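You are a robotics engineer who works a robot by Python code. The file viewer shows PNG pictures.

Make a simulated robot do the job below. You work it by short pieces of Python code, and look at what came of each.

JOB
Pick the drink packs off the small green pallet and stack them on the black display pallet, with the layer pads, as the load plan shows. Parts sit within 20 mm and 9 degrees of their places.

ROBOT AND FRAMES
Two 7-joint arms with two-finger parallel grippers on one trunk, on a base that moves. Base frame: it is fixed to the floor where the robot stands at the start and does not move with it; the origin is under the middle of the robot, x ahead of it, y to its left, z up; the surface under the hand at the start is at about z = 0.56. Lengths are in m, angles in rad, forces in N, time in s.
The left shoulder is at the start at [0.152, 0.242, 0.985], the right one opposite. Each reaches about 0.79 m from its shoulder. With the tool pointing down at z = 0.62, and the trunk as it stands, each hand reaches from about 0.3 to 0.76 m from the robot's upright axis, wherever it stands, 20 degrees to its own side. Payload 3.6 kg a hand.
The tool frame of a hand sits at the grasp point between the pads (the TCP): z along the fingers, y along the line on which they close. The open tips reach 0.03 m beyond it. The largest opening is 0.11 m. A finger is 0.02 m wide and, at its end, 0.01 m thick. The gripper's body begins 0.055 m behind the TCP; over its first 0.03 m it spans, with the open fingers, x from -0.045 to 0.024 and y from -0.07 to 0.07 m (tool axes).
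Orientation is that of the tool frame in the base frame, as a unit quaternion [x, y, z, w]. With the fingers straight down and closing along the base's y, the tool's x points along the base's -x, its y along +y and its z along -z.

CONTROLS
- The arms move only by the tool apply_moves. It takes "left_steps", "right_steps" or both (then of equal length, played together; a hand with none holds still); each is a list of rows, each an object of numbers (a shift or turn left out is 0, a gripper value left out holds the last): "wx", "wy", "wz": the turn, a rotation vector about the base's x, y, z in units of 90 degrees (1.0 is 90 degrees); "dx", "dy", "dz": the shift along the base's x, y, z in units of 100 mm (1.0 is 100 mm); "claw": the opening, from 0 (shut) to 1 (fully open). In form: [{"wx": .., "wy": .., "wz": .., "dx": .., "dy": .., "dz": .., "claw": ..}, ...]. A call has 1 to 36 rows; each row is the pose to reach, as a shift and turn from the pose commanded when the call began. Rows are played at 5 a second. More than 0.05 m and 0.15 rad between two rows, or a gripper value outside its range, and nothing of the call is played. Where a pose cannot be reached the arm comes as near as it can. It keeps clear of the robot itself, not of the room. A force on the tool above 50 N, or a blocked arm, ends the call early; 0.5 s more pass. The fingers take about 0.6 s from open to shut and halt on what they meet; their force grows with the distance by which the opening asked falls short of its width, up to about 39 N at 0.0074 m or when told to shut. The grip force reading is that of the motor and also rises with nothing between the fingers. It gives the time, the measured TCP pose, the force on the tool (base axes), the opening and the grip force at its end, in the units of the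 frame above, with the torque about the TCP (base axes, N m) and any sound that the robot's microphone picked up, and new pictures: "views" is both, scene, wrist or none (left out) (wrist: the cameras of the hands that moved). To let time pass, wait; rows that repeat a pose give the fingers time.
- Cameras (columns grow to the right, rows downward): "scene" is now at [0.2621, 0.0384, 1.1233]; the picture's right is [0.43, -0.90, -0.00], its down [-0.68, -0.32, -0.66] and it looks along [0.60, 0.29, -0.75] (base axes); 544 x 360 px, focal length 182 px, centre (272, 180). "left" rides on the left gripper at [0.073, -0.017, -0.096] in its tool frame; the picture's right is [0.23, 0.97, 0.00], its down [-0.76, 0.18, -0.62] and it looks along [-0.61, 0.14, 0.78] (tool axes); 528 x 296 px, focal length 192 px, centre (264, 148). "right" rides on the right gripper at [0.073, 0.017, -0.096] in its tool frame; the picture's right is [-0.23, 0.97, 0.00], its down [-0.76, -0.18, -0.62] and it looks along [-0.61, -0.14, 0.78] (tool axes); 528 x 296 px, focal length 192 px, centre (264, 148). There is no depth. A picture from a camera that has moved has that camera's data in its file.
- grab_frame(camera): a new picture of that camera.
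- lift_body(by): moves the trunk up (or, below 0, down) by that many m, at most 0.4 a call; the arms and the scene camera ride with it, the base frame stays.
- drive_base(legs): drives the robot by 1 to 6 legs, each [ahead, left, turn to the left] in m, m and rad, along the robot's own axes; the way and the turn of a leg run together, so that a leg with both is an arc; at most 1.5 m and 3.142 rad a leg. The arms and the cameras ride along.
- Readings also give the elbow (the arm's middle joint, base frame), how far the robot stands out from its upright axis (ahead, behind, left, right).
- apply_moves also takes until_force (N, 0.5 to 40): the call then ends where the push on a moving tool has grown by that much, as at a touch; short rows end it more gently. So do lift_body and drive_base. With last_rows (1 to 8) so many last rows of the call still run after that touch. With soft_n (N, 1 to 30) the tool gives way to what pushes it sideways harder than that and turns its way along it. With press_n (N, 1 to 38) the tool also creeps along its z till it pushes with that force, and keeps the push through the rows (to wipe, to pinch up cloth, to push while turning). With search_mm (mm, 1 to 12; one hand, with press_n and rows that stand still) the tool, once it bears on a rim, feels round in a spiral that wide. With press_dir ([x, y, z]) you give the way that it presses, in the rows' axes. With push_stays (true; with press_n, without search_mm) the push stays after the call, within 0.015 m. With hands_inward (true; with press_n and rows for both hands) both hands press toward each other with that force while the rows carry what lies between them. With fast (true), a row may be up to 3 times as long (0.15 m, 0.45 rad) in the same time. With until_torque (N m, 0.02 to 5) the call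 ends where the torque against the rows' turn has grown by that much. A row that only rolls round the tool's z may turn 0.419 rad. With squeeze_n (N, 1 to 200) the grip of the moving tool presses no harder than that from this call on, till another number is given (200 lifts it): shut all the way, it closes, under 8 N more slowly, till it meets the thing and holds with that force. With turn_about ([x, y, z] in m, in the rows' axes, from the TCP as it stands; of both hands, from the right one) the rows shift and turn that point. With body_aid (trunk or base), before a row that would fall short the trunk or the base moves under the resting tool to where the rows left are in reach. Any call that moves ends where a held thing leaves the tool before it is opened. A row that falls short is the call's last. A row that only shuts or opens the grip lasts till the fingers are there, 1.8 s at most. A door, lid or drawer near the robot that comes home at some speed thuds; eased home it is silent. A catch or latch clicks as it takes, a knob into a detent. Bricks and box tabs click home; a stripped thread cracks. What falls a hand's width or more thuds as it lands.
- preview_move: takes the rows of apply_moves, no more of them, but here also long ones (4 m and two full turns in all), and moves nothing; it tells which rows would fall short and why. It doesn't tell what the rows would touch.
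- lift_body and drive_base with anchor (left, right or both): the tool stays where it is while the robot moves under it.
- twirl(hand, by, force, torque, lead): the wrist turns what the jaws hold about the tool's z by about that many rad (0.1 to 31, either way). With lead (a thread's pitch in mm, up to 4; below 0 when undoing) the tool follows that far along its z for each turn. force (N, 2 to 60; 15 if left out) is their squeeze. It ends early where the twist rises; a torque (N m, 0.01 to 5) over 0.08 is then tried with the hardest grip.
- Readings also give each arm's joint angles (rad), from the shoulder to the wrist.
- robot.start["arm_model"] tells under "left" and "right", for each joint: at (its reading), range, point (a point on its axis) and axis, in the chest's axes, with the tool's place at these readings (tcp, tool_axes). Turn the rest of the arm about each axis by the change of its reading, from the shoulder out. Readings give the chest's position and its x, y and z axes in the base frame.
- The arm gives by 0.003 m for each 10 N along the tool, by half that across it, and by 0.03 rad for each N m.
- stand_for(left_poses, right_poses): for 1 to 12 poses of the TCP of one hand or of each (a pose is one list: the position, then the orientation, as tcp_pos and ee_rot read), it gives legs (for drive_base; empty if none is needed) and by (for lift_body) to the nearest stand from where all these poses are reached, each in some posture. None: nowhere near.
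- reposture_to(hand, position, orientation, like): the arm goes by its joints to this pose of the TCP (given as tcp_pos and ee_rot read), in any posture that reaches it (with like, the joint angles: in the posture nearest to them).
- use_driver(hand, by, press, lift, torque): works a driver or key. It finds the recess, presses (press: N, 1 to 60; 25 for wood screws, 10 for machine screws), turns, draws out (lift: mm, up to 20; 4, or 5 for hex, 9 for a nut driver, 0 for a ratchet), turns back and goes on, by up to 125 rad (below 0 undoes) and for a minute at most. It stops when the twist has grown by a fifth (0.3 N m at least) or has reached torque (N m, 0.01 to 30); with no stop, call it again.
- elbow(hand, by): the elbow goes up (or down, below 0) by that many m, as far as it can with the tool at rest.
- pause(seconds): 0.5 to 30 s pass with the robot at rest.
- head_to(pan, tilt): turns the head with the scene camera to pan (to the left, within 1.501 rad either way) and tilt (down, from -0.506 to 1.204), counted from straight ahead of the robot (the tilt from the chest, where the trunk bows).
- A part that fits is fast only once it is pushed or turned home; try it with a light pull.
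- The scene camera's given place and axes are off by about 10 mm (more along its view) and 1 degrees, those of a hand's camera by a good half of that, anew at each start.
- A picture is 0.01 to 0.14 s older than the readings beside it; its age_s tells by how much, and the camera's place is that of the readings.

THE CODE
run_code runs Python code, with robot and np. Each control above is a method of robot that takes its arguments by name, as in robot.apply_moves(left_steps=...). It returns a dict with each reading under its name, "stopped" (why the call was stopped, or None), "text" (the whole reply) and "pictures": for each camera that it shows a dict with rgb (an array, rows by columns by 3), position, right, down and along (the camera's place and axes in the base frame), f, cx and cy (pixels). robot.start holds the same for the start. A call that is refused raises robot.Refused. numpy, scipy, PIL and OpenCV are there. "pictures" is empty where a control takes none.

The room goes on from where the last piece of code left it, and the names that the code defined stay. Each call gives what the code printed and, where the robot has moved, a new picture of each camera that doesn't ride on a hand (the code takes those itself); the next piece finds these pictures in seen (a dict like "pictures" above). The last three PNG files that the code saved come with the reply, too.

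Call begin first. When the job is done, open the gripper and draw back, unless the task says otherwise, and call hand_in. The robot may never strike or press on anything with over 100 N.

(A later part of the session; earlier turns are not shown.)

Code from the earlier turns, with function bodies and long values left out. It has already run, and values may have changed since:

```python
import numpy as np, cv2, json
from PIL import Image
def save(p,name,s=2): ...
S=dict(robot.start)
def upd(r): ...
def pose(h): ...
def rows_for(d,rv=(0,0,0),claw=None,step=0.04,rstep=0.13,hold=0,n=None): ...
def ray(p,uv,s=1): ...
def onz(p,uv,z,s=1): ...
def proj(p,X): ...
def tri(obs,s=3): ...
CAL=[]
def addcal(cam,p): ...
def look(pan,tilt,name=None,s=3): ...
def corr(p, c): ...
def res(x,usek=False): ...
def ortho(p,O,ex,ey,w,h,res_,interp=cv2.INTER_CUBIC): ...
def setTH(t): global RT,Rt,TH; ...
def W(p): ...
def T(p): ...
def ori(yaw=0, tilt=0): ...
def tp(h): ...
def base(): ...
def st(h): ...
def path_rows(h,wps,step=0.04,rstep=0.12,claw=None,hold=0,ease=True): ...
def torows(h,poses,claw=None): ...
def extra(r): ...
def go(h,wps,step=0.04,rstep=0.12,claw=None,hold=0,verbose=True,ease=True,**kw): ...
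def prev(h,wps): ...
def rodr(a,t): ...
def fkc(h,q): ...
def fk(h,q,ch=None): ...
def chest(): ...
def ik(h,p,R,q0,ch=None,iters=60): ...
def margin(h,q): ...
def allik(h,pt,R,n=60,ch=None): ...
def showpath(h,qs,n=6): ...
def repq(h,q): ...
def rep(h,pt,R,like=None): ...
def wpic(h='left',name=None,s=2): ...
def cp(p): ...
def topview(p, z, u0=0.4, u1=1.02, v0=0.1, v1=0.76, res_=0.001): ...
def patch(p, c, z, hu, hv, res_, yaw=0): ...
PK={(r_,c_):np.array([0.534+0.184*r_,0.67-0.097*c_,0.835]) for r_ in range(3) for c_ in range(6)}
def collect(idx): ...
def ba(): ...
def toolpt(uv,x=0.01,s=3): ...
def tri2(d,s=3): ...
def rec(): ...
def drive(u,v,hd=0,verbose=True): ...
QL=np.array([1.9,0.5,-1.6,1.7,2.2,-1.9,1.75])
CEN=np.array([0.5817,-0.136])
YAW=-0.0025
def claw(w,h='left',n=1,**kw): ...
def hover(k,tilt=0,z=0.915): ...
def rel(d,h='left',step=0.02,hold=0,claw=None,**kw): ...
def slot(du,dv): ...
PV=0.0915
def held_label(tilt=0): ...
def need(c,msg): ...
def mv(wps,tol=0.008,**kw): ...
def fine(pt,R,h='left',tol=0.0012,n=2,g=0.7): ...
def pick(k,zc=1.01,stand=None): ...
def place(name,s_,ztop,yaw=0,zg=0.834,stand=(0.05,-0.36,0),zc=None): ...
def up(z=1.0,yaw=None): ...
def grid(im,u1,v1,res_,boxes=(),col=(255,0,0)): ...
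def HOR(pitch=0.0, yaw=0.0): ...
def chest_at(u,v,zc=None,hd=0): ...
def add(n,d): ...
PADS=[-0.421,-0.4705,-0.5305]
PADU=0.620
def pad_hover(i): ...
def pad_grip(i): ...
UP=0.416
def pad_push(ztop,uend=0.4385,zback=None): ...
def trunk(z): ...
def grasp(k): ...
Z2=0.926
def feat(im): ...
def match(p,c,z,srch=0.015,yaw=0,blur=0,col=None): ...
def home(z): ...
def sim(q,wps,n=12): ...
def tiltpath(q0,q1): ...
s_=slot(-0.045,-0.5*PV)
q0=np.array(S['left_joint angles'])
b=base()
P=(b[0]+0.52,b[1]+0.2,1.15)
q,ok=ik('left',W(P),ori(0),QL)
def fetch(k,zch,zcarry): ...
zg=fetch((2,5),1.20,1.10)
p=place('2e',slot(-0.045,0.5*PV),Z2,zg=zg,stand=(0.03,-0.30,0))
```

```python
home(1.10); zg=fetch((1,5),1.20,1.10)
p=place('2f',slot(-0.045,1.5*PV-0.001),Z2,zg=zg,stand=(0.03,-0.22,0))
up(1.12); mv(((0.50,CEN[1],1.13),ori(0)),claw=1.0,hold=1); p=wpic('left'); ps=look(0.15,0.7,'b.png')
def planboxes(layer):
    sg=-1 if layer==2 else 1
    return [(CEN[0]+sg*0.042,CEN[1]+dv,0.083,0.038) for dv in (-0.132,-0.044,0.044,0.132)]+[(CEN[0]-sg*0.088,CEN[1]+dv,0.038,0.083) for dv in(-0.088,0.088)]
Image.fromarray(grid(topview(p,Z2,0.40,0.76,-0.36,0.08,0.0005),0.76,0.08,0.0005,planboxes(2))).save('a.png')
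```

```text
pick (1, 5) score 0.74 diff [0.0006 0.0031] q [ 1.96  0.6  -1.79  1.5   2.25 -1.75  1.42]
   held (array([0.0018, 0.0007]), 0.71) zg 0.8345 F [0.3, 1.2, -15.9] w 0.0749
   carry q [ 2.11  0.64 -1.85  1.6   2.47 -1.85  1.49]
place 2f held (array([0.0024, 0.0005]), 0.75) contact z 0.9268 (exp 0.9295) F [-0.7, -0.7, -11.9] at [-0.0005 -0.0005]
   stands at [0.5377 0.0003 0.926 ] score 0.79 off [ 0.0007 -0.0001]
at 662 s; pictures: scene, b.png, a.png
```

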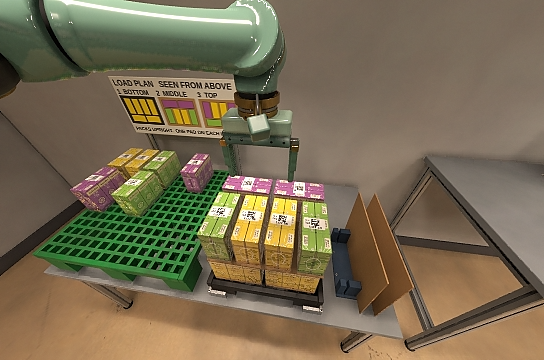

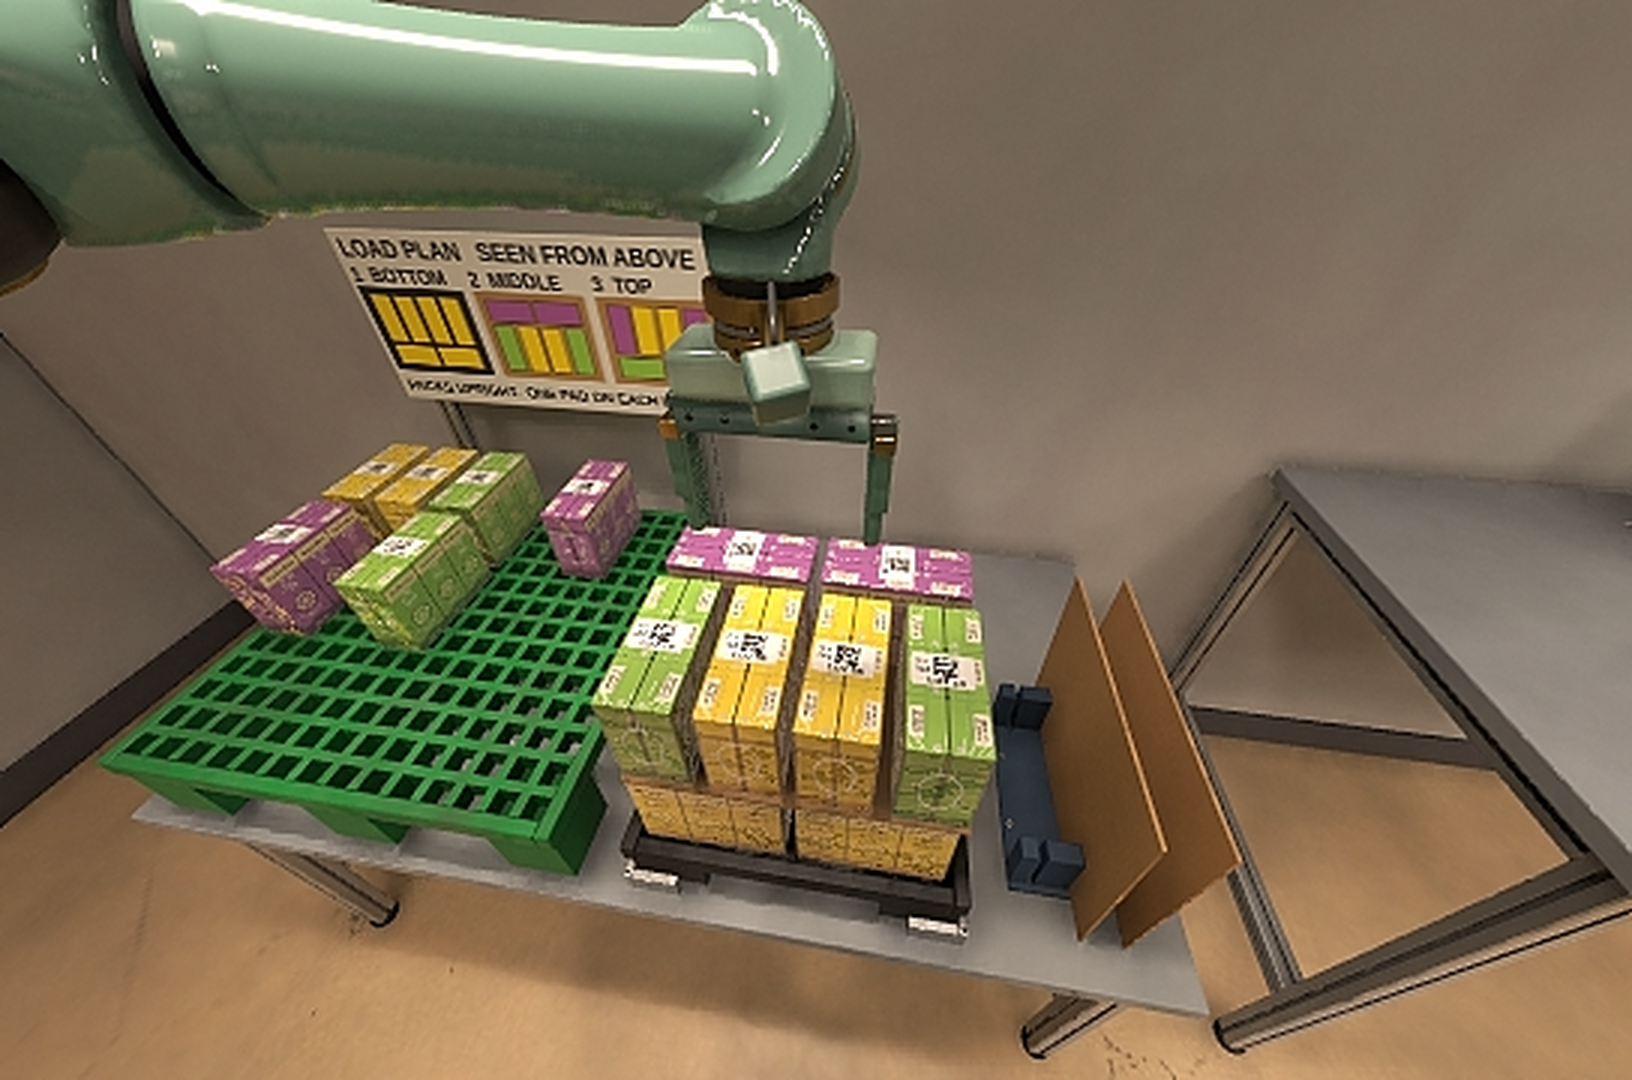

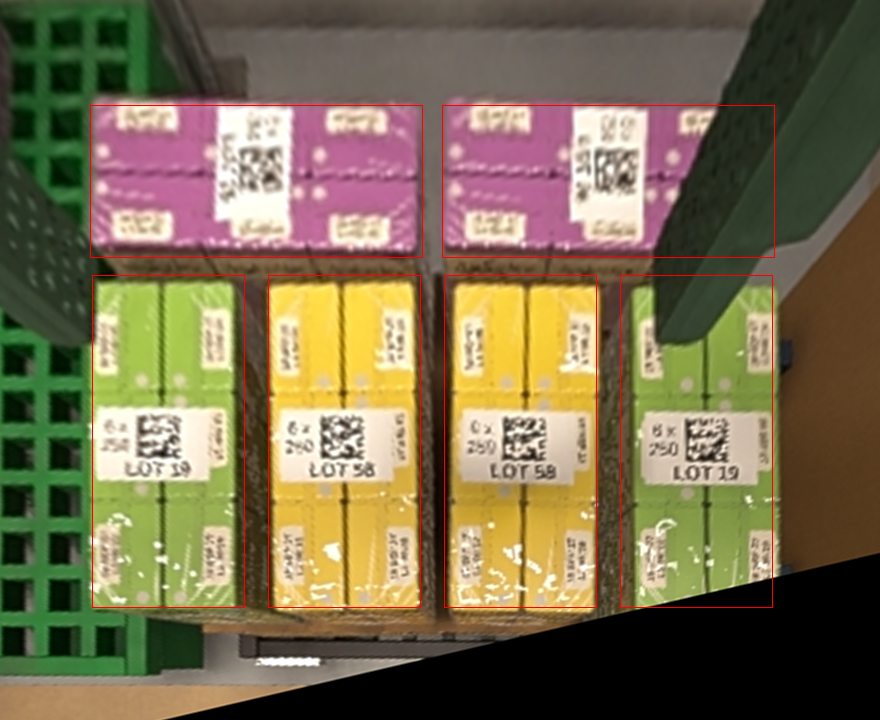

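```python
home(1.10)
drive(0.08,-0.76,0)
q,ok=ik('left',W((PADU,PADS[1],0.838)),ori(0),S['left_joint angles']); print(q,ok,T(fk('left',q)[2][3]))
mv(((PADU,PADS[1],1.0),ori(0)))
p=pad_hover(1); look(0.3,0.7,'b.png')
```

```text
drive [ 0.0837 -0.7563  0.011 ] None []
[ 1.5226  0.7217 -1.8312  1.38    1.8921 -1.3831  1.0731] True [ 0.3963 -0.3266  1.1423]
left T=[ 0.6194 -0.4706  0.8766] z=[-0.003 -0.006 -1.   ] y=[-0.002  1.    -0.006] F=[-0.4 -0.1  0.9] M=[0.02 0.02 0.02] w=0.0323 g=0.0 el=[ 0.39 -0.32  1.17] q=[ 1.6   0.75 -1.83  1.45  1.96 -1.46  1.12]
at 673 s; pictures: scene, a.png, b.png
```

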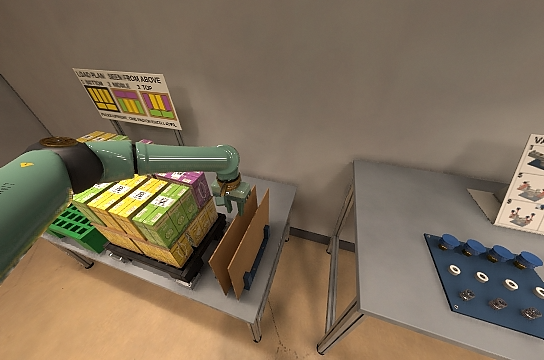

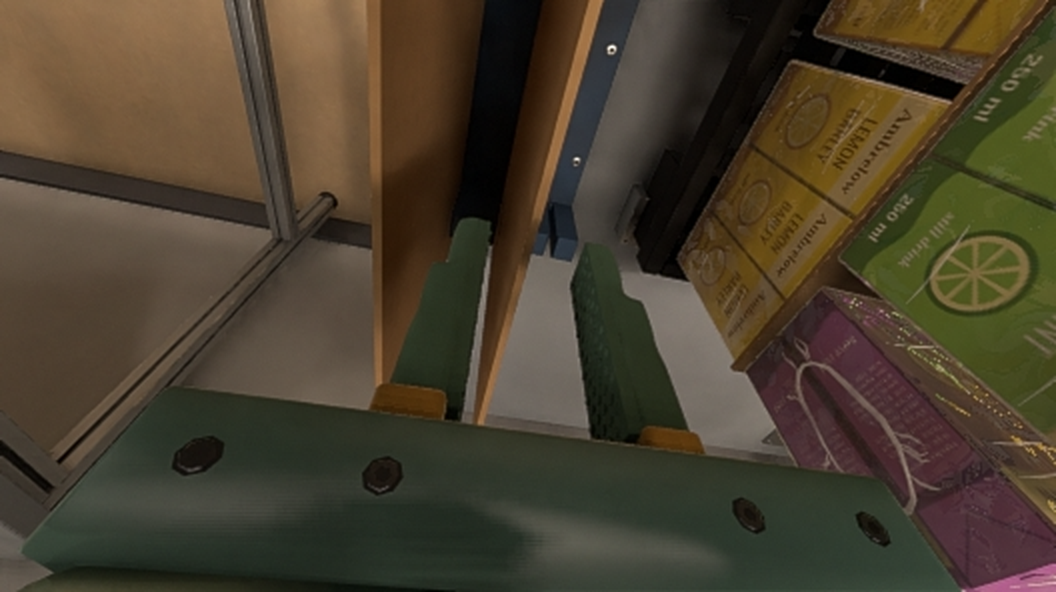

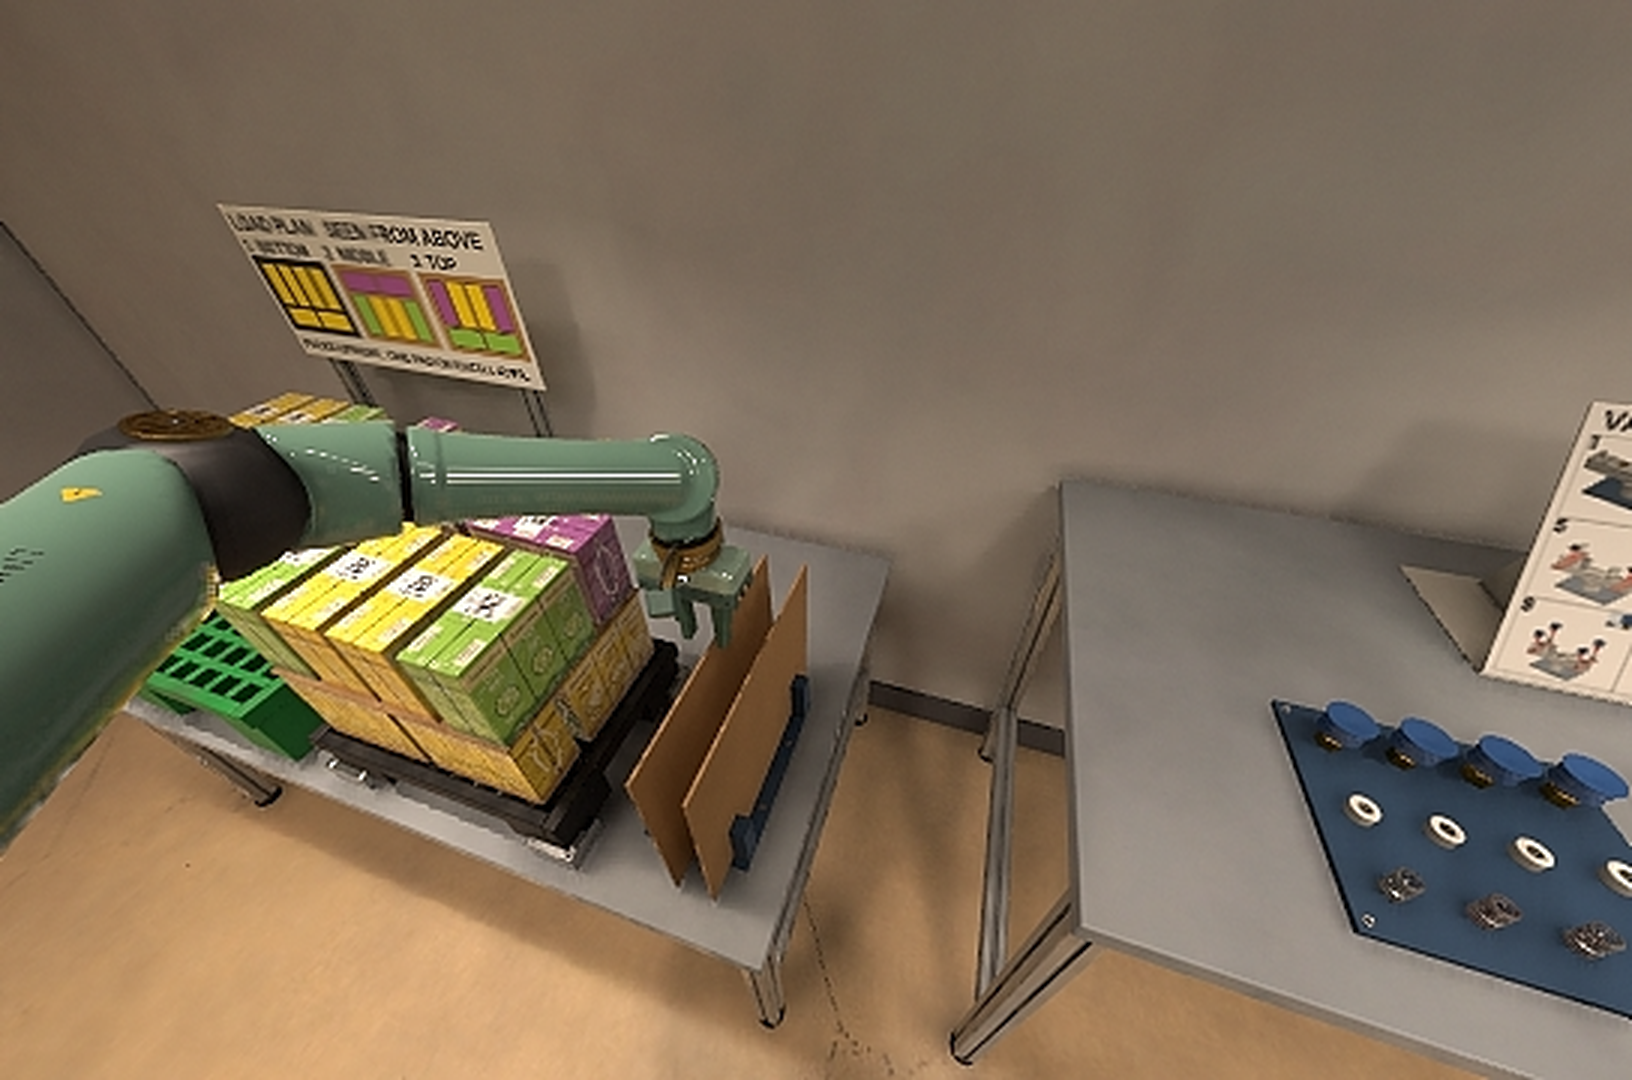

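```python
PG=pad_grip(1)
t=tp('left'); mv(((t[0],t[1],1.22),None),step=0.025); print(st('left'))
def pad_turn(zh):
    b=base(); r=drive(-0.36,b[1],0); need(not r['stopped'],'drive')
    b=base(); v=b[1]+0.20
    mv(((b[0]+0.54,v,zh),ori(-np.pi/2)),rstep=0.10); print(st('left'))
    mv([((b[0]+0.60,v,zh-0.04),HOR(-np.pi/4)),((b[0]+0.66,v,zh-0.10),HOR())],rstep=0.08,hold=1); print(st('left'))
pad_turn(1.21)
look(0.3,0.6,'a.png'); wpic('left','b.png')
```

```text
left T=[ 0.62   -0.4766  0.8371] z=[-0.003 -0.004 -1.   ] y=[-0.002  1.    -0.004] F=[0.  0.3 0.8] M=[0.06 0.03 0.01] w=0.0031 g=38.9 el=[ 0.4  -0.33  1.14] q=[ 1.52  0.71 -1.83  1.38  1.89 -1.39  1.08]
left T=[ 0.6205 -0.4756  0.9336] z=[-0.003 -0.004 -1.   ] y=[-0.002  1.    -0.004] F=[ 0.1 -0.5 -0.4] M=[ 0.    0.   -0.01] w=0.0031 g=38.7 el=[ 0.39 -0.31  1.19] q=[ 1.73  0.78 -1.84  1.51  2.07 -1.57  1.18]
left T=[ 0.6195 -0.4746  1.2186] z=[-0.003 -0.004 -1.   ] y=[-0.002  1.    -0.004] F=[ 0.   0.3 -0.9] M=[0.01 0.02 0.01] w=0.0031 g=38.7 el=[ 0.37 -0.34  1.33] q=[ 2.3   0.66 -1.87  1.28  2.8  -2.24  1.39]
drive [-0.369  -0.7568  0.012 ] None []
left T=[ 0.1714 -0.5582  1.2105] z=[ 0.001 -0.002 -1.   ] y=[1.    0.001 0.001] F=[-0.2 -0.2 -0.9] M=[0.   0.01 0.  ] w=0.0031 g=38.2 el=[-0.04 -0.38  1.3 ] q=[ 2.07  0.52 -1.48  1.28  2.77 -2.46  0.2 ]
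left T=[ 0.2923 -0.5563  1.1088] z=[ 1.     0.003 -0.   ] y=[ 0.    -0.003  1.   ] F=[ 0.8  0.9 -0.3] M=[-0.03  0.06  0.03] w=0.0031 g=38.8 el=[-0.07 -0.33  1.08] q=[ 1.21  0.71 -1.18  1.83  0.06 -1.2   0.17]
at 696 s; pictures: scene, a.png, b.png
```

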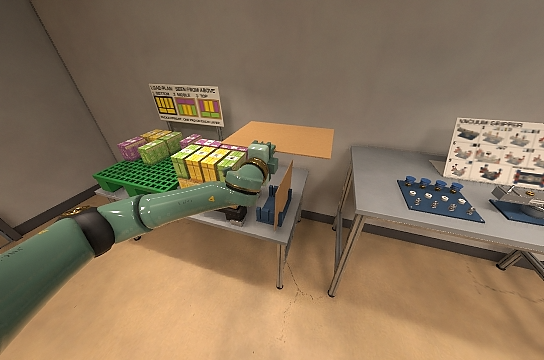

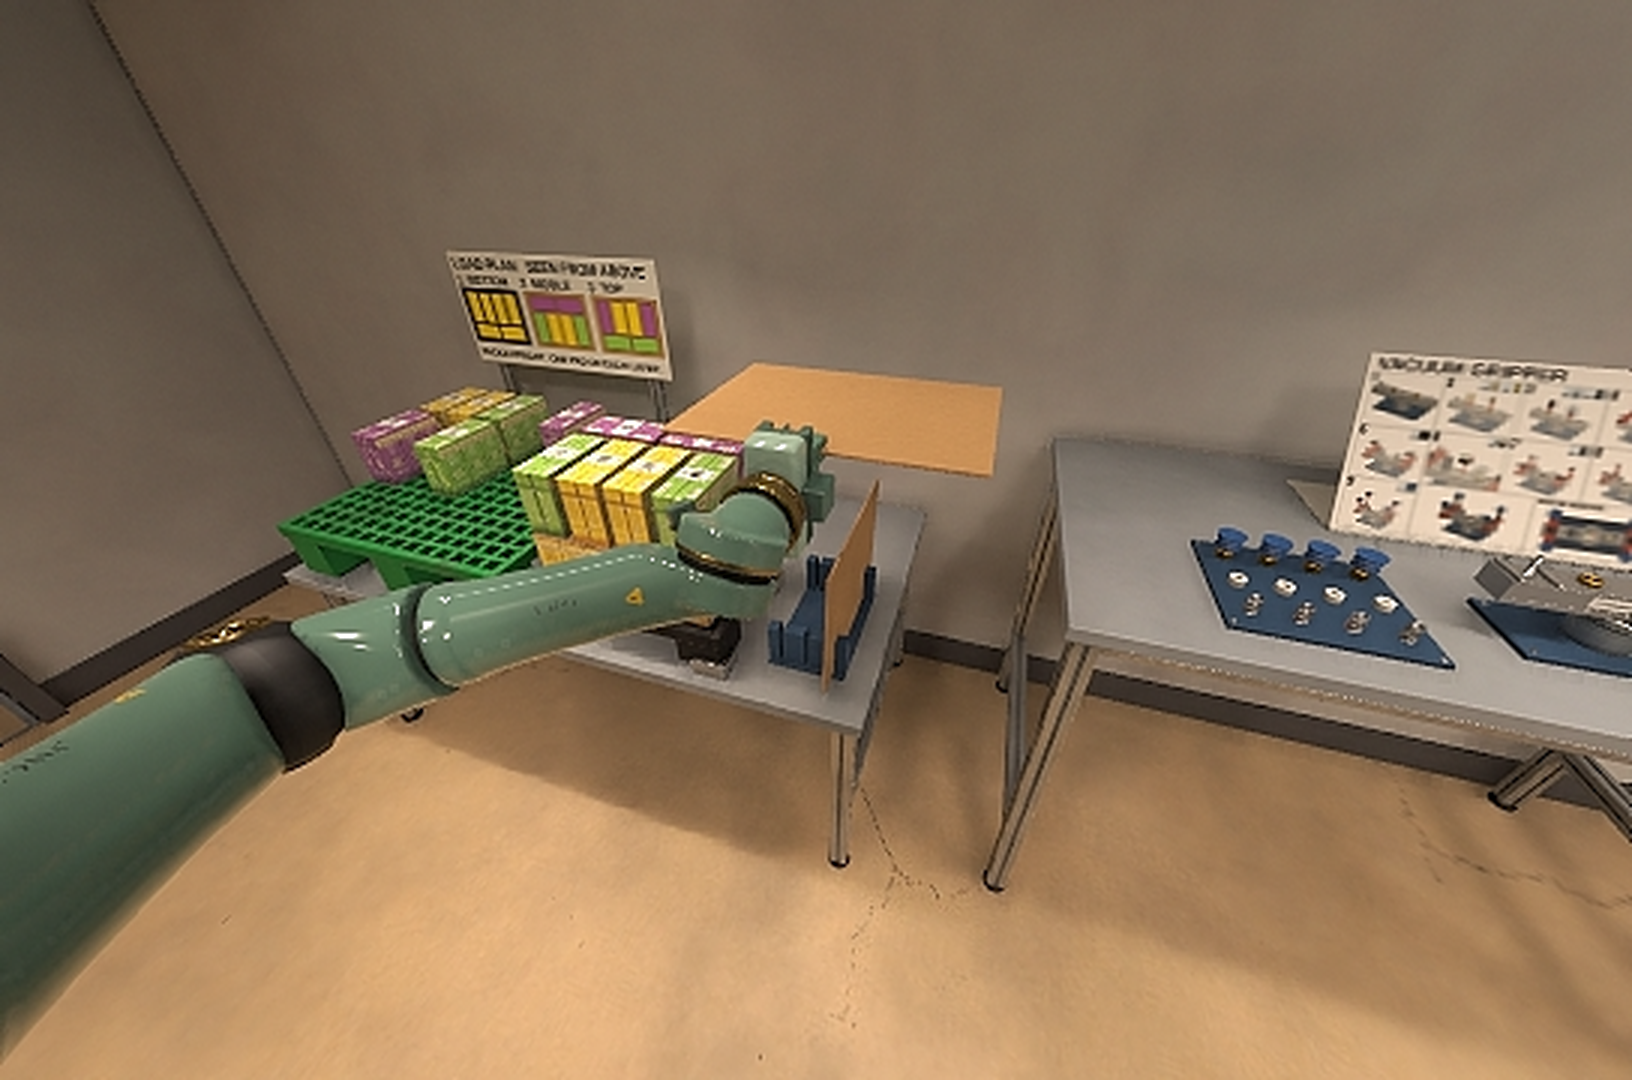

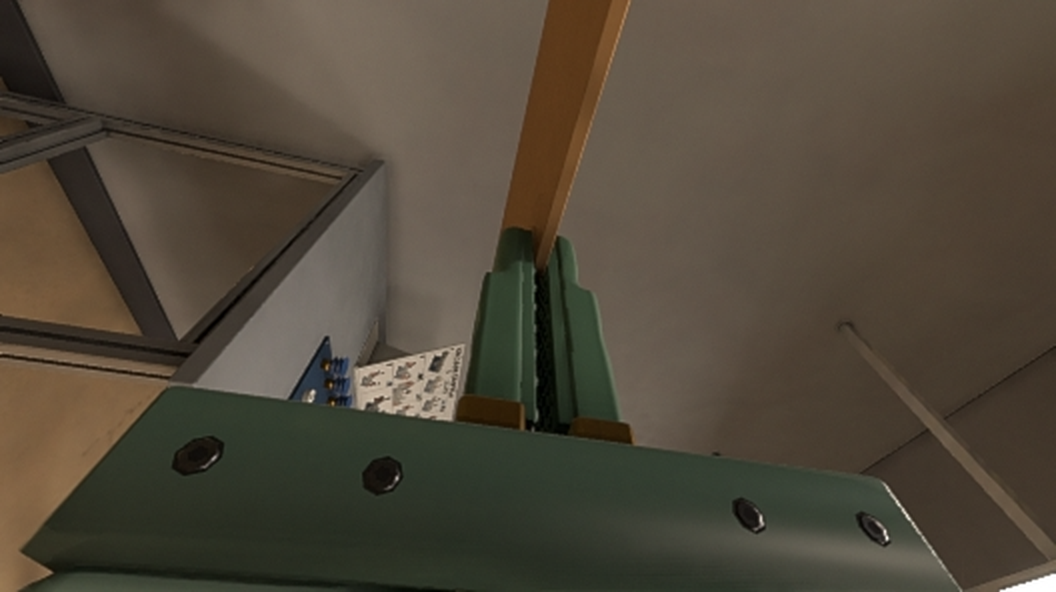

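```python
def pad_lay(ztop):
    r=drive(-0.28,-0.33,0); need(not r['stopped'],'drive')
    v=CEN[1]+0.001
    mv([((0.40,v,ztop+0.12),HOR()),((UP,v,ztop+0.034),HOR())],step=0.025,hold=1); fine([UP,v,ztop+0.034],HOR()); print(st('left'))
    r=rel((0,0,ztop+0.0015-tp('left')[2]),step=0.003,until_force=3); print(st('left'))
    wpic('left','b.png'); ps=look(0.25,0.6,'a.png')
Z2=0.9253
pad_lay(Z2)
```

```text
drive [-0.2767 -0.336   0.007 ] None []
left T=[ 0.4155 -0.1351  0.9581] z=[ 1.    -0.002 -0.003] y=[ 0.003 -0.007  1.   ] F=[-0.7 -0.5 -0.6] M=[-0.    0.08  0.01] w=0.0031 g=38.8 el=[0.01 0.05 1.02] q=[ 1.02  0.56 -1.25  1.41 -0.46 -0.94  0.47]
left T=[ 0.4169 -0.1359  0.9285] z=[ 1.    -0.002 -0.004] y=[ 0.004 -0.003  1.   ] F=[-0.9 -0.2 -0.8] M=[ 0.02  0.07 -0.03] w=0.0031 g=38.9 el=[0.01 0.04 1.01] q=[ 0.99  0.52 -1.28  1.32 -0.56 -0.93  0.57]
at 705 s; pictures: scene, b.png, a.png
```

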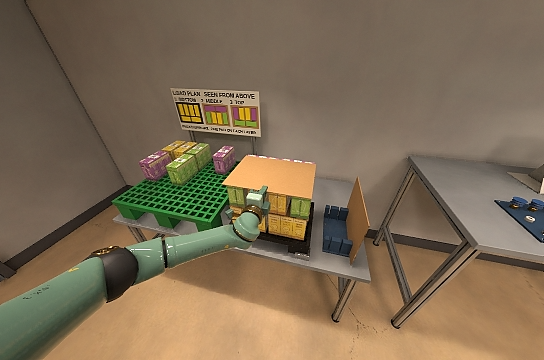

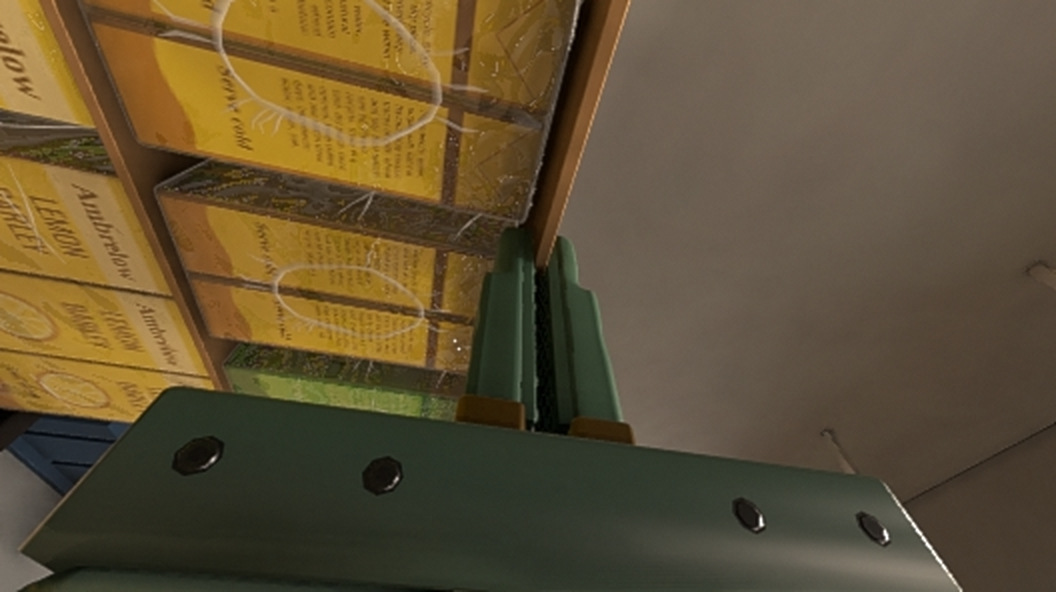

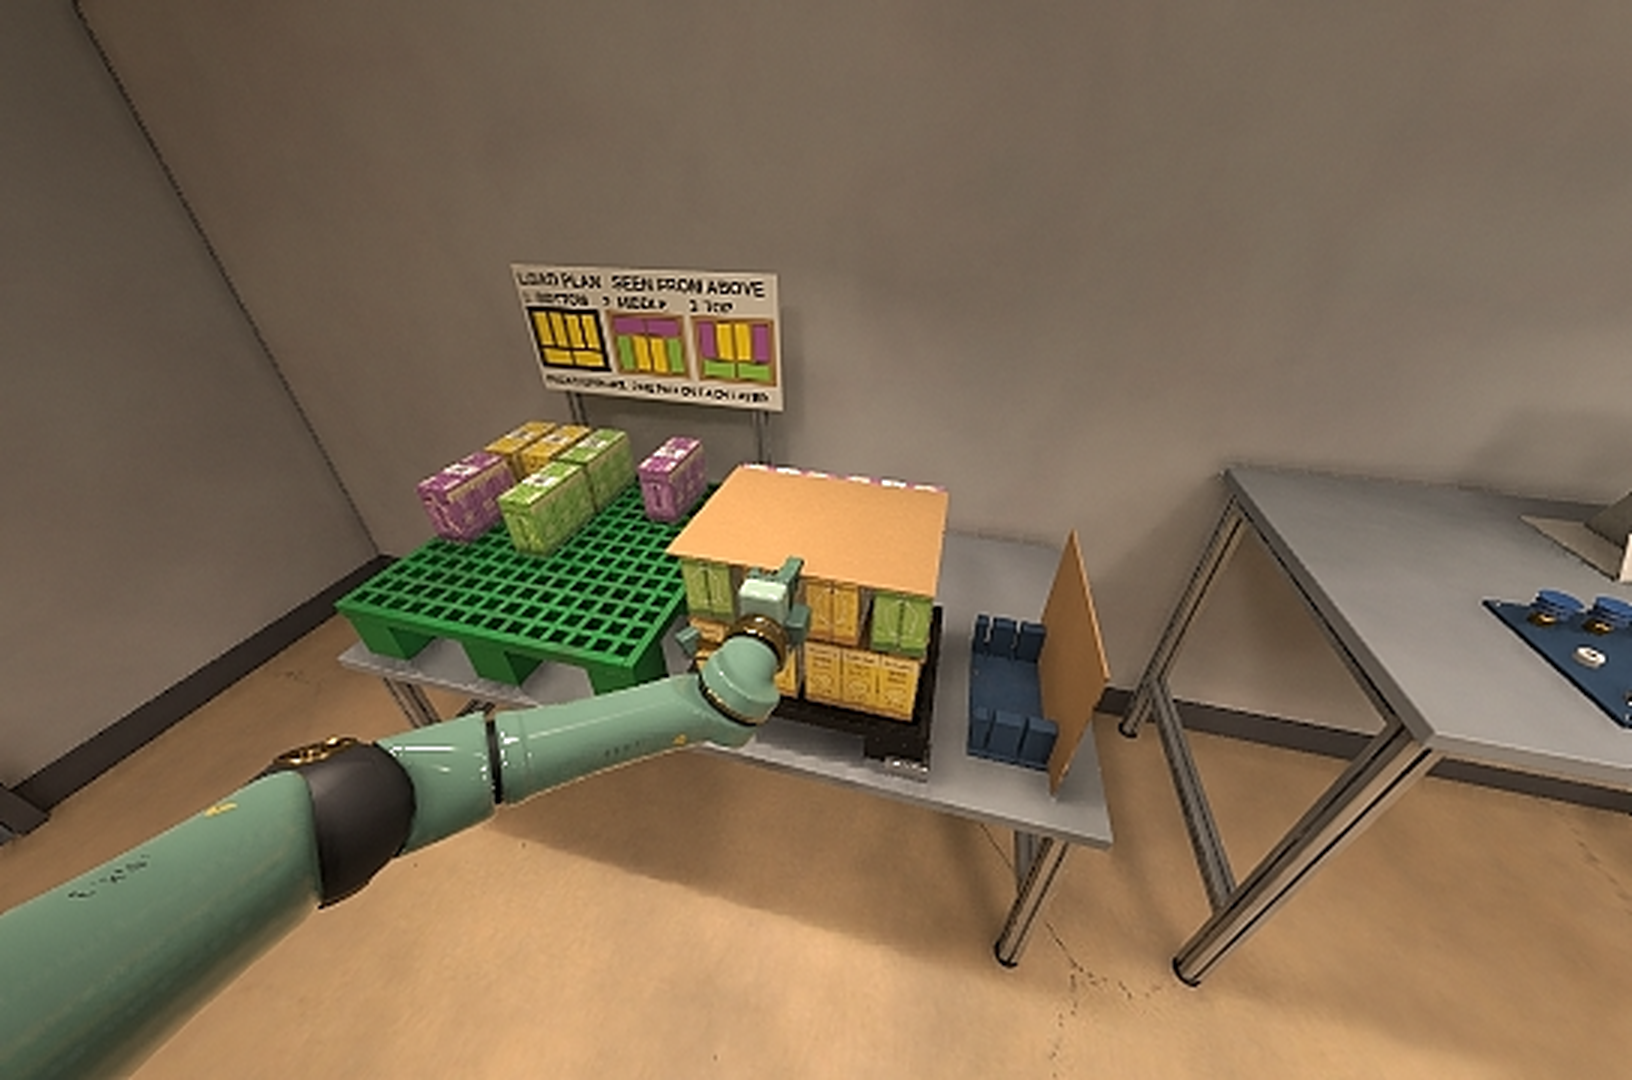

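```python
def pad_release(ztop):
    claw(0.022,n=2); rel((-0.05,0,0),step=0.01); print(st('left'))
    wp=[((0.34,CEN[1],ztop+0.07),HOR()),((0.29,CEN[1],ztop+0.09),HOR(-np.pi/4)),((0.24,CEN[1],ztop+0.11),ori(-np.pi/2)),((0.24,CEN[1],ztop+0.13),ori(0))]
    mv(wp,claw=1.0); print(st('left'))
    r=drive(-0.08,-0.33); need(not r['stopped'],'drive')
rel((0,0,-0.001),hold=1)
pad_release(Z2)
ps=look(0.3,0.7)
Image.fromarray(grid(topview(ps,Z2+0.004,0.38,0.76,-0.36,0.08,0.0005),0.76,0.08,0.0005,[(CEN[0],CEN[1],0.13,0.175)])).save('b.png')
pad_push(Z2)
```

```text
left T=[ 0.3669 -0.137   0.9266] z=[ 1.    -0.    -0.003] y=[ 0.003 -0.005  1.   ] F=[ 0.2 -0.2  0.8] M=[ 0.02  0.   -0.01] w=0.022 g=0.0 el=[-0.02  0.07  1.01] q=[ 0.9   0.62 -1.26  1.56 -0.52 -1.06  0.54]
left T=[ 0.2392 -0.1357  1.0568] z=[-0.005  0.007 -1.   ] y=[-0.008  1.     0.007] F=[-0.3  0.6  0.4] M=[-0.03 -0.02  0.  ] w=0.1101 g=0.0 el=[0.05 0.08 1.23] q=[ 1.85  0.68 -1.61  1.63  2.34 -1.98  1.61]
drive [-0.081  -0.3288  0.01  ] None []
left T=[ 0.4041 -0.1376  0.951 ] z=[ 0.004 -0.003 -1.   ] y=[ 0.     1.    -0.003] F=[-0.2 -0.   0.6] M=[0.04 0.02 0.  ] w=0.1101 g=0.1 el=[0.24 0.1  1.17] q=[ 1.63  0.72 -1.64  1.79  2.03 -1.77  1.61]
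left T=[ 0.4371 -0.1363  0.9501] z=[ 0.002 -0.002 -1.   ] y=[ 0.     1.    -0.002] F=[-0.3  0.  -0.1] M=[ 0.    0.03 -0.01] w=0.1101 g=0.1 el=[0.25 0.08 1.17] q=[ 1.62  0.66 -1.62  1.63  2.05 -1.78  1.52]
at 729 s; pictures: scene, b.png, a.png
```

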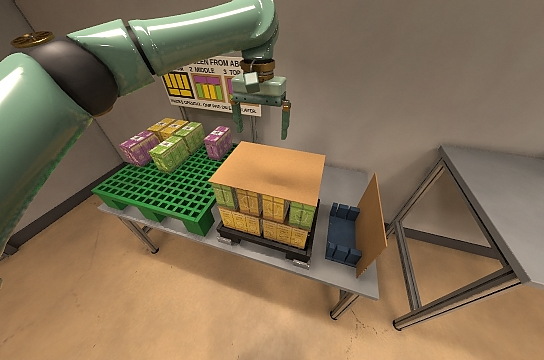

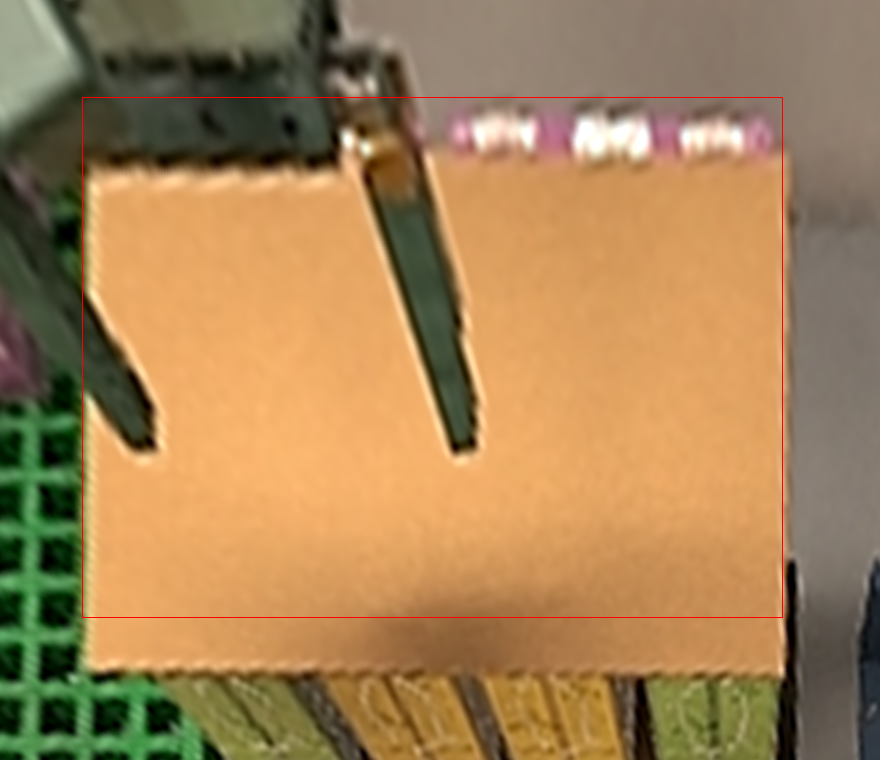

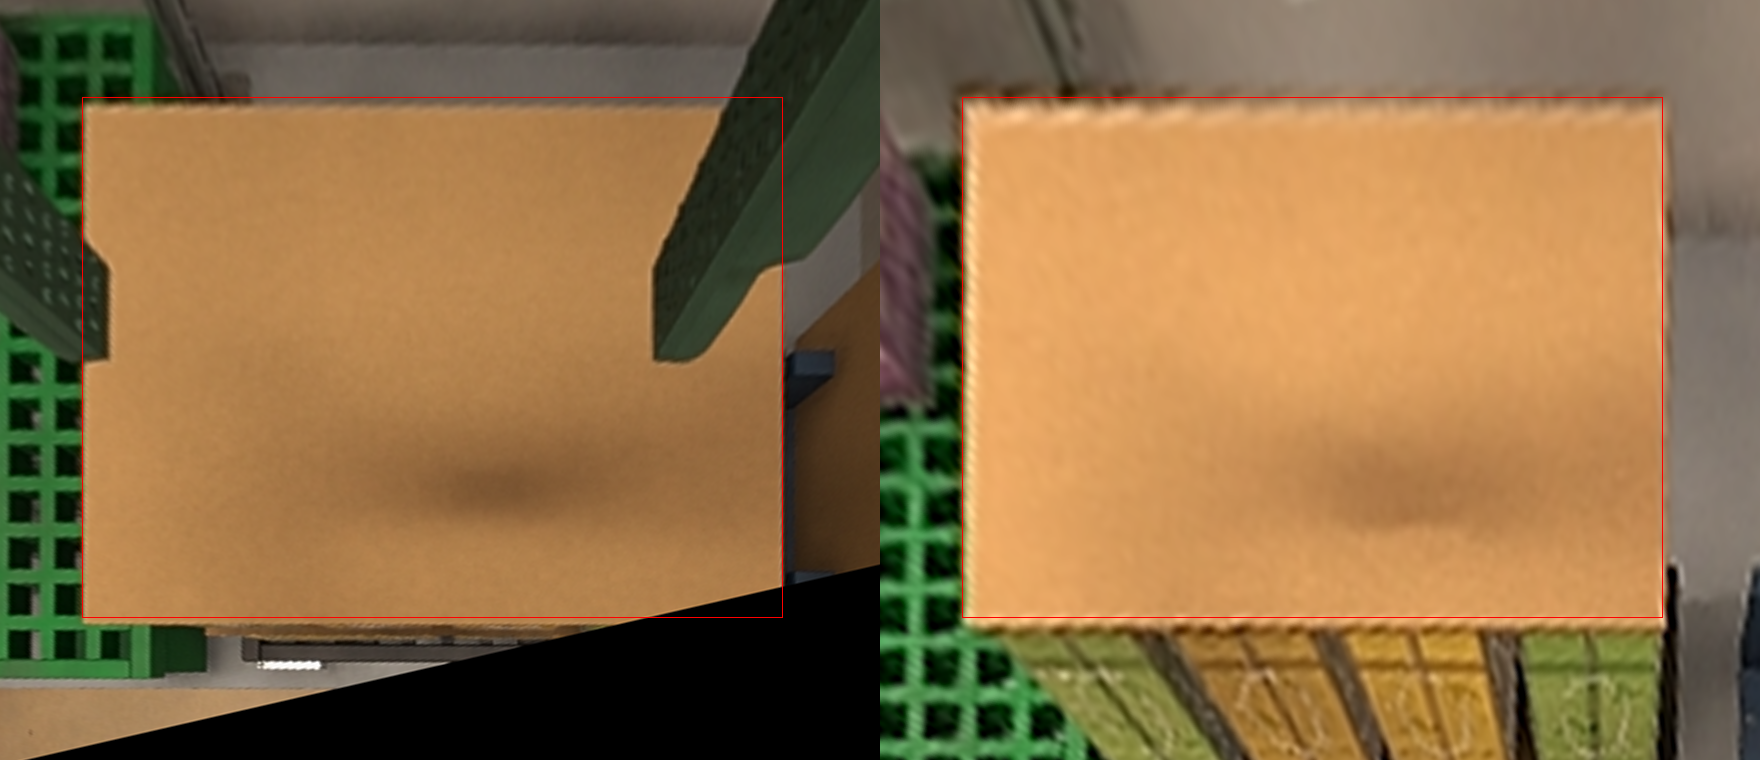

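```python
pw=[c for c in CAL if c['cam']=='left' and 'state' in c and abs(c['state']['chest position'][2]-1.002)<0.005][0]
bb=pw['state']['robot x, y, heading']; bT=T([bb[0],bb[1],0])
for uv,z in [((422,160),0.06),((222,28),0.06),((180,28),0.06),((408,193),0.06),((385,120),0.06),((300,75),0.15),((388,185),0.15)]:
    d=T(onz(cp(pw),uv,z,2))-bT; print(uv,d,np.hypot(d[0],d[1]).round(3),np.degrees(np.arctan2(d[1],d[0])).round())
Z3=1.0603
home(1.12); trunk(1.335); home(1.235)
zg=fetch((2,4),1.335,1.235)
p=place('3a',slot(0.045,-1.5*PV),Z3,zg=zg,stand=(0.10,-0.46,0)); save(p,'a.png'); print(st('left'))
```

```text
(422, 160) [0.156  0.2168 0.06  ] 0.267 54.0
(222, 28) [-0.2642  0.0505  0.06  ] 0.269 169.0
(180, 28) [-0.3114 -0.0228  0.06  ] 0.312 -176.0
(408, 193) [0.1994 0.1295 0.06  ] 0.238 33.0
(385, 120) [0.042  0.2062 0.06  ] 0.21 78.0
(300, 75) [-0.1051  0.1627  0.15  ] 0.194 123.0
(388, 185) [0.1476 0.1494 0.15  ] 0.21 45.0
pick (2, 4) score 0.97 diff [-0.0005  0.0028] q [ 1.78  1.07 -1.49  1.16  2.19 -1.98  1.31]
   held (array([ 0.0013, -0.0003]), 0.83) zg 0.8319 F [0.2, -0.8, -15.8] w 0.0746
   carry q [ 1.88  0.8  -1.67  1.43  2.43 -2.06  1.32]
place 3a held (array([0.001, 0.001]), 0.85) contact z 1.0610 (exp 1.0612) F [0.5, -0.3, -14.6] at [ 0.0003 -0.001 ]
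   stands at [ 0.6251 -0.2731  1.0603] score 0.88 off [-0.0012  0.0003]
left T=[ 0.606  -0.2739  1.1607] z=[-0.    -0.002 -1.   ] y=[ 0.004  1.    -0.002] F=[ 0.2 -0.7  0. ] M=[-0.02  0.02  0.02] w=0.0896 g=0.2 el=[ 0.4  -0.06  1.36] q=[ 1.74  0.62 -1.69  1.52  2.26 -1.85  1.48]
at 780 s; pictures: scene, a.png
```

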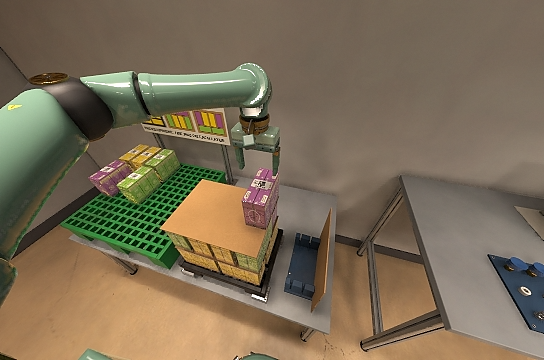

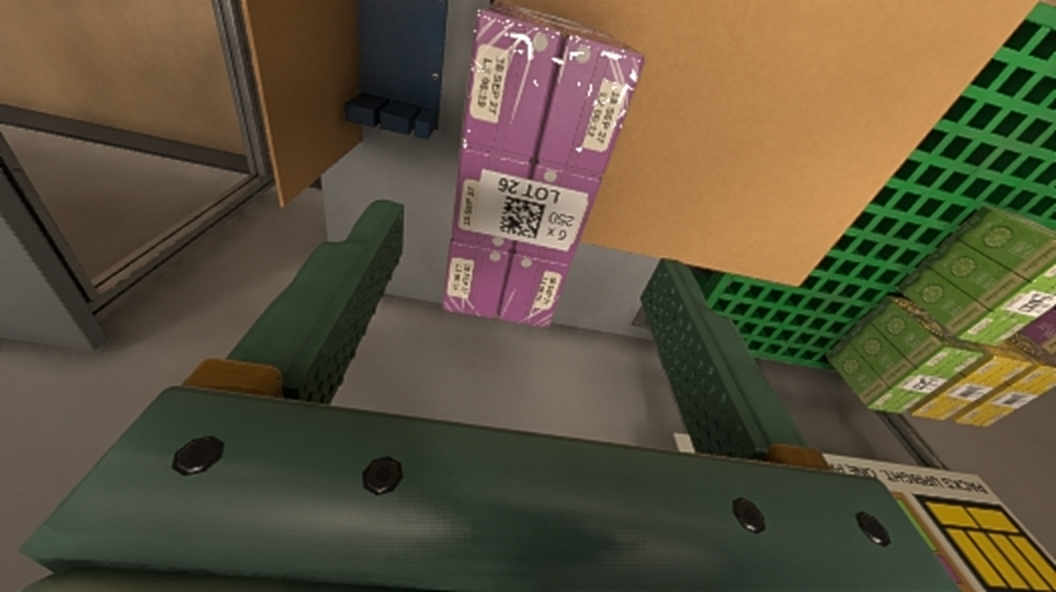

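```python
home(1.235); zg=fetch((2,1),1.335,1.235)
p=place('3b',slot(0.045,-0.5*PV),Z3,zg=zg,stand=(0.10,-0.38,0)); save(p,'a.png')
```

```text
pick (2, 1) score 0.91 diff [-0.0018  0.0012] q [ 1.77  1.   -1.47  1.04  2.17 -1.98  1.27]
   held (array([-0.0002,  0.0016]), 0.83) zg 0.8345 F [0.1, -0.1, -15.8] w 0.0749
   carry q [ 1.87  0.78 -1.66  1.4   2.44 -2.08  1.31]
place 3b held (array([-0.001 , -0.0009]), 0.84) contact z 1.0634 (exp 1.0638) F [1.4, 0.1, -12.8] at [-0.0013  0.0005]
   stands at [ 0.6239 -0.1815  1.0603] score 0.89 off [-0.0027  0.0004]
at 836 s; pictures: scene, a.png
```

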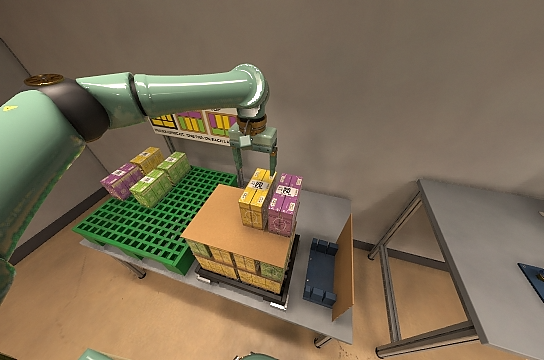

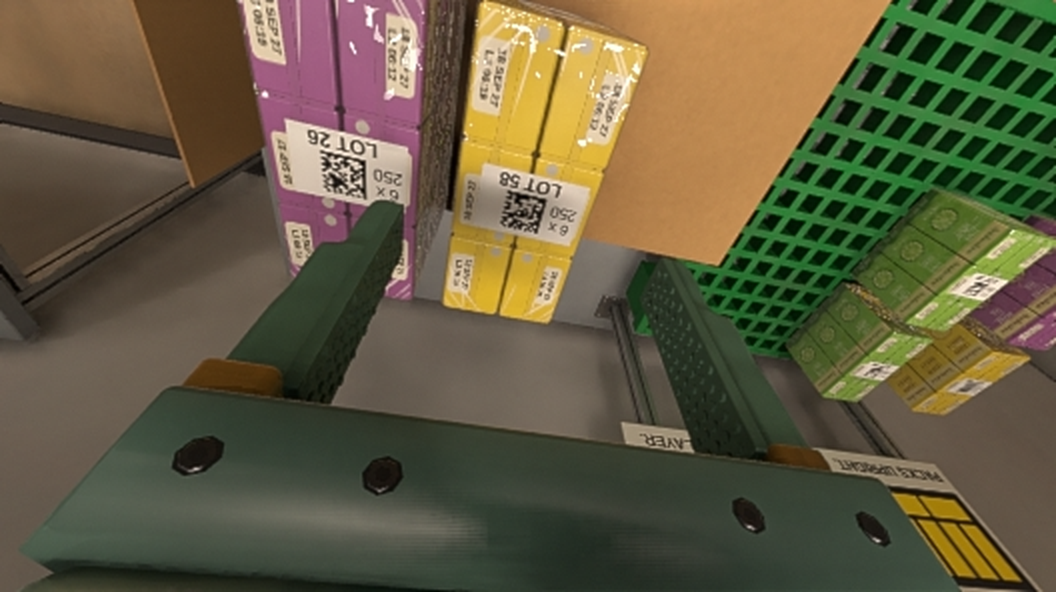

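```python
def fetch(k,zch,zcarry):
    c=PK[k]; far=k[0]==2
    stand=(0.13,min(0.545,c[1]-0.10),-0.6) if far else (min(0.12,c[0]-0.50),c[1]-0.19,0)
    r=drive(*stand,verbose=False); need(not r['stopped'],'drive')
    z=tp('left')[2]; dz=S['chest position'][2]-1.10
    mv(((min(c[0],0.81 if far else 0.64),c[1],max(z,0.98+dz)),ori(YAW)))
    trunk(1.10)
    need(S['left_joint angles'][0]>1.0,'posture')
    zg=grasp(k)
    t=tp('left')
    if far:
        b=base(); r=drive(b[0]-0.15,b[1],0,verbose=False); need(not r['stopped'],'drive')
        b=base(); mv(((b[0]+0.52,b[1]+0.30,1.0),ori(YAW)),step=0.03,rstep=0.1)
    elif t[0]>0.66: mv(((0.64,t[1],1.0),ori(YAW)),step=0.03)
    trunk(zch)
    t=tp('left'); mv(((t[0],t[1],zcarry),None),step=0.025)
    need(-19<S['left_force'][2]<-13.5,'weight'); print('   carry q',np.round(S['left_joint angles'],2))
    return zg
home(1.235); zg=fetch((2,0),1.335,1.235)
p=place('3c',slot(0.046,0.5*PV),Z3,zg=zg,stand=(0.10,-0.29,0)); save(p,'a.png')
home(1.235); zg=fetch((1,0),1.335,1.235)
p=place('3d',slot(0.046,1.5*PV-0.0005),Z3,zg=zg,stand=(0.10,-0.20,0)); save(p,'b.png')
```

```text
pick (2, 0) score 0.94 diff [-0.0022  0.0005] q [ 1.71  1.18 -1.4   1.25  2.17 -2.01  1.35]
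   held (array([-0.0002, -0.0001]), 0.85) zg 0.8346 F [0.6, 0.4, -15.9] w 0.0746
   carry q [ 1.87  0.8  -1.65  1.43  2.44 -2.09  1.34]
place 3c held (array([-0.0003,  0.0008]), 0.84) contact z 1.0630 (exp 1.0639) F [0.4, 0.6, -15.1] at [-0.0011  0.0006]
   stands at [ 0.6243 -0.0913  1.0603] score 0.90 off [-0.0036 -0.001 ]
pick (1, 0) score 0.92 diff [-0.0008  0.0009] q [ 1.96  0.62 -1.77  1.54  2.24 -1.76  1.46]
   held (array([0.0016, 0.0024]), 0.85) zg 0.8345 F [-0.6, 0.0, -16.2] w 0.0751
   carry q [ 1.99  0.57 -1.84  1.46  2.48 -1.87  1.45]
place 3d held (array([-0.0006,  0.0023]), 0.83) contact z 1.0610 (exp 1.0638) F [0.6, -0.5, -12.2] at [-0.0004 -0.0005]
   stands at [0.6254 0.0007 1.0603] score 0.91 off [-0.0026  0.    ]
at 931 s; pictures: scene, a.png, b.png
```

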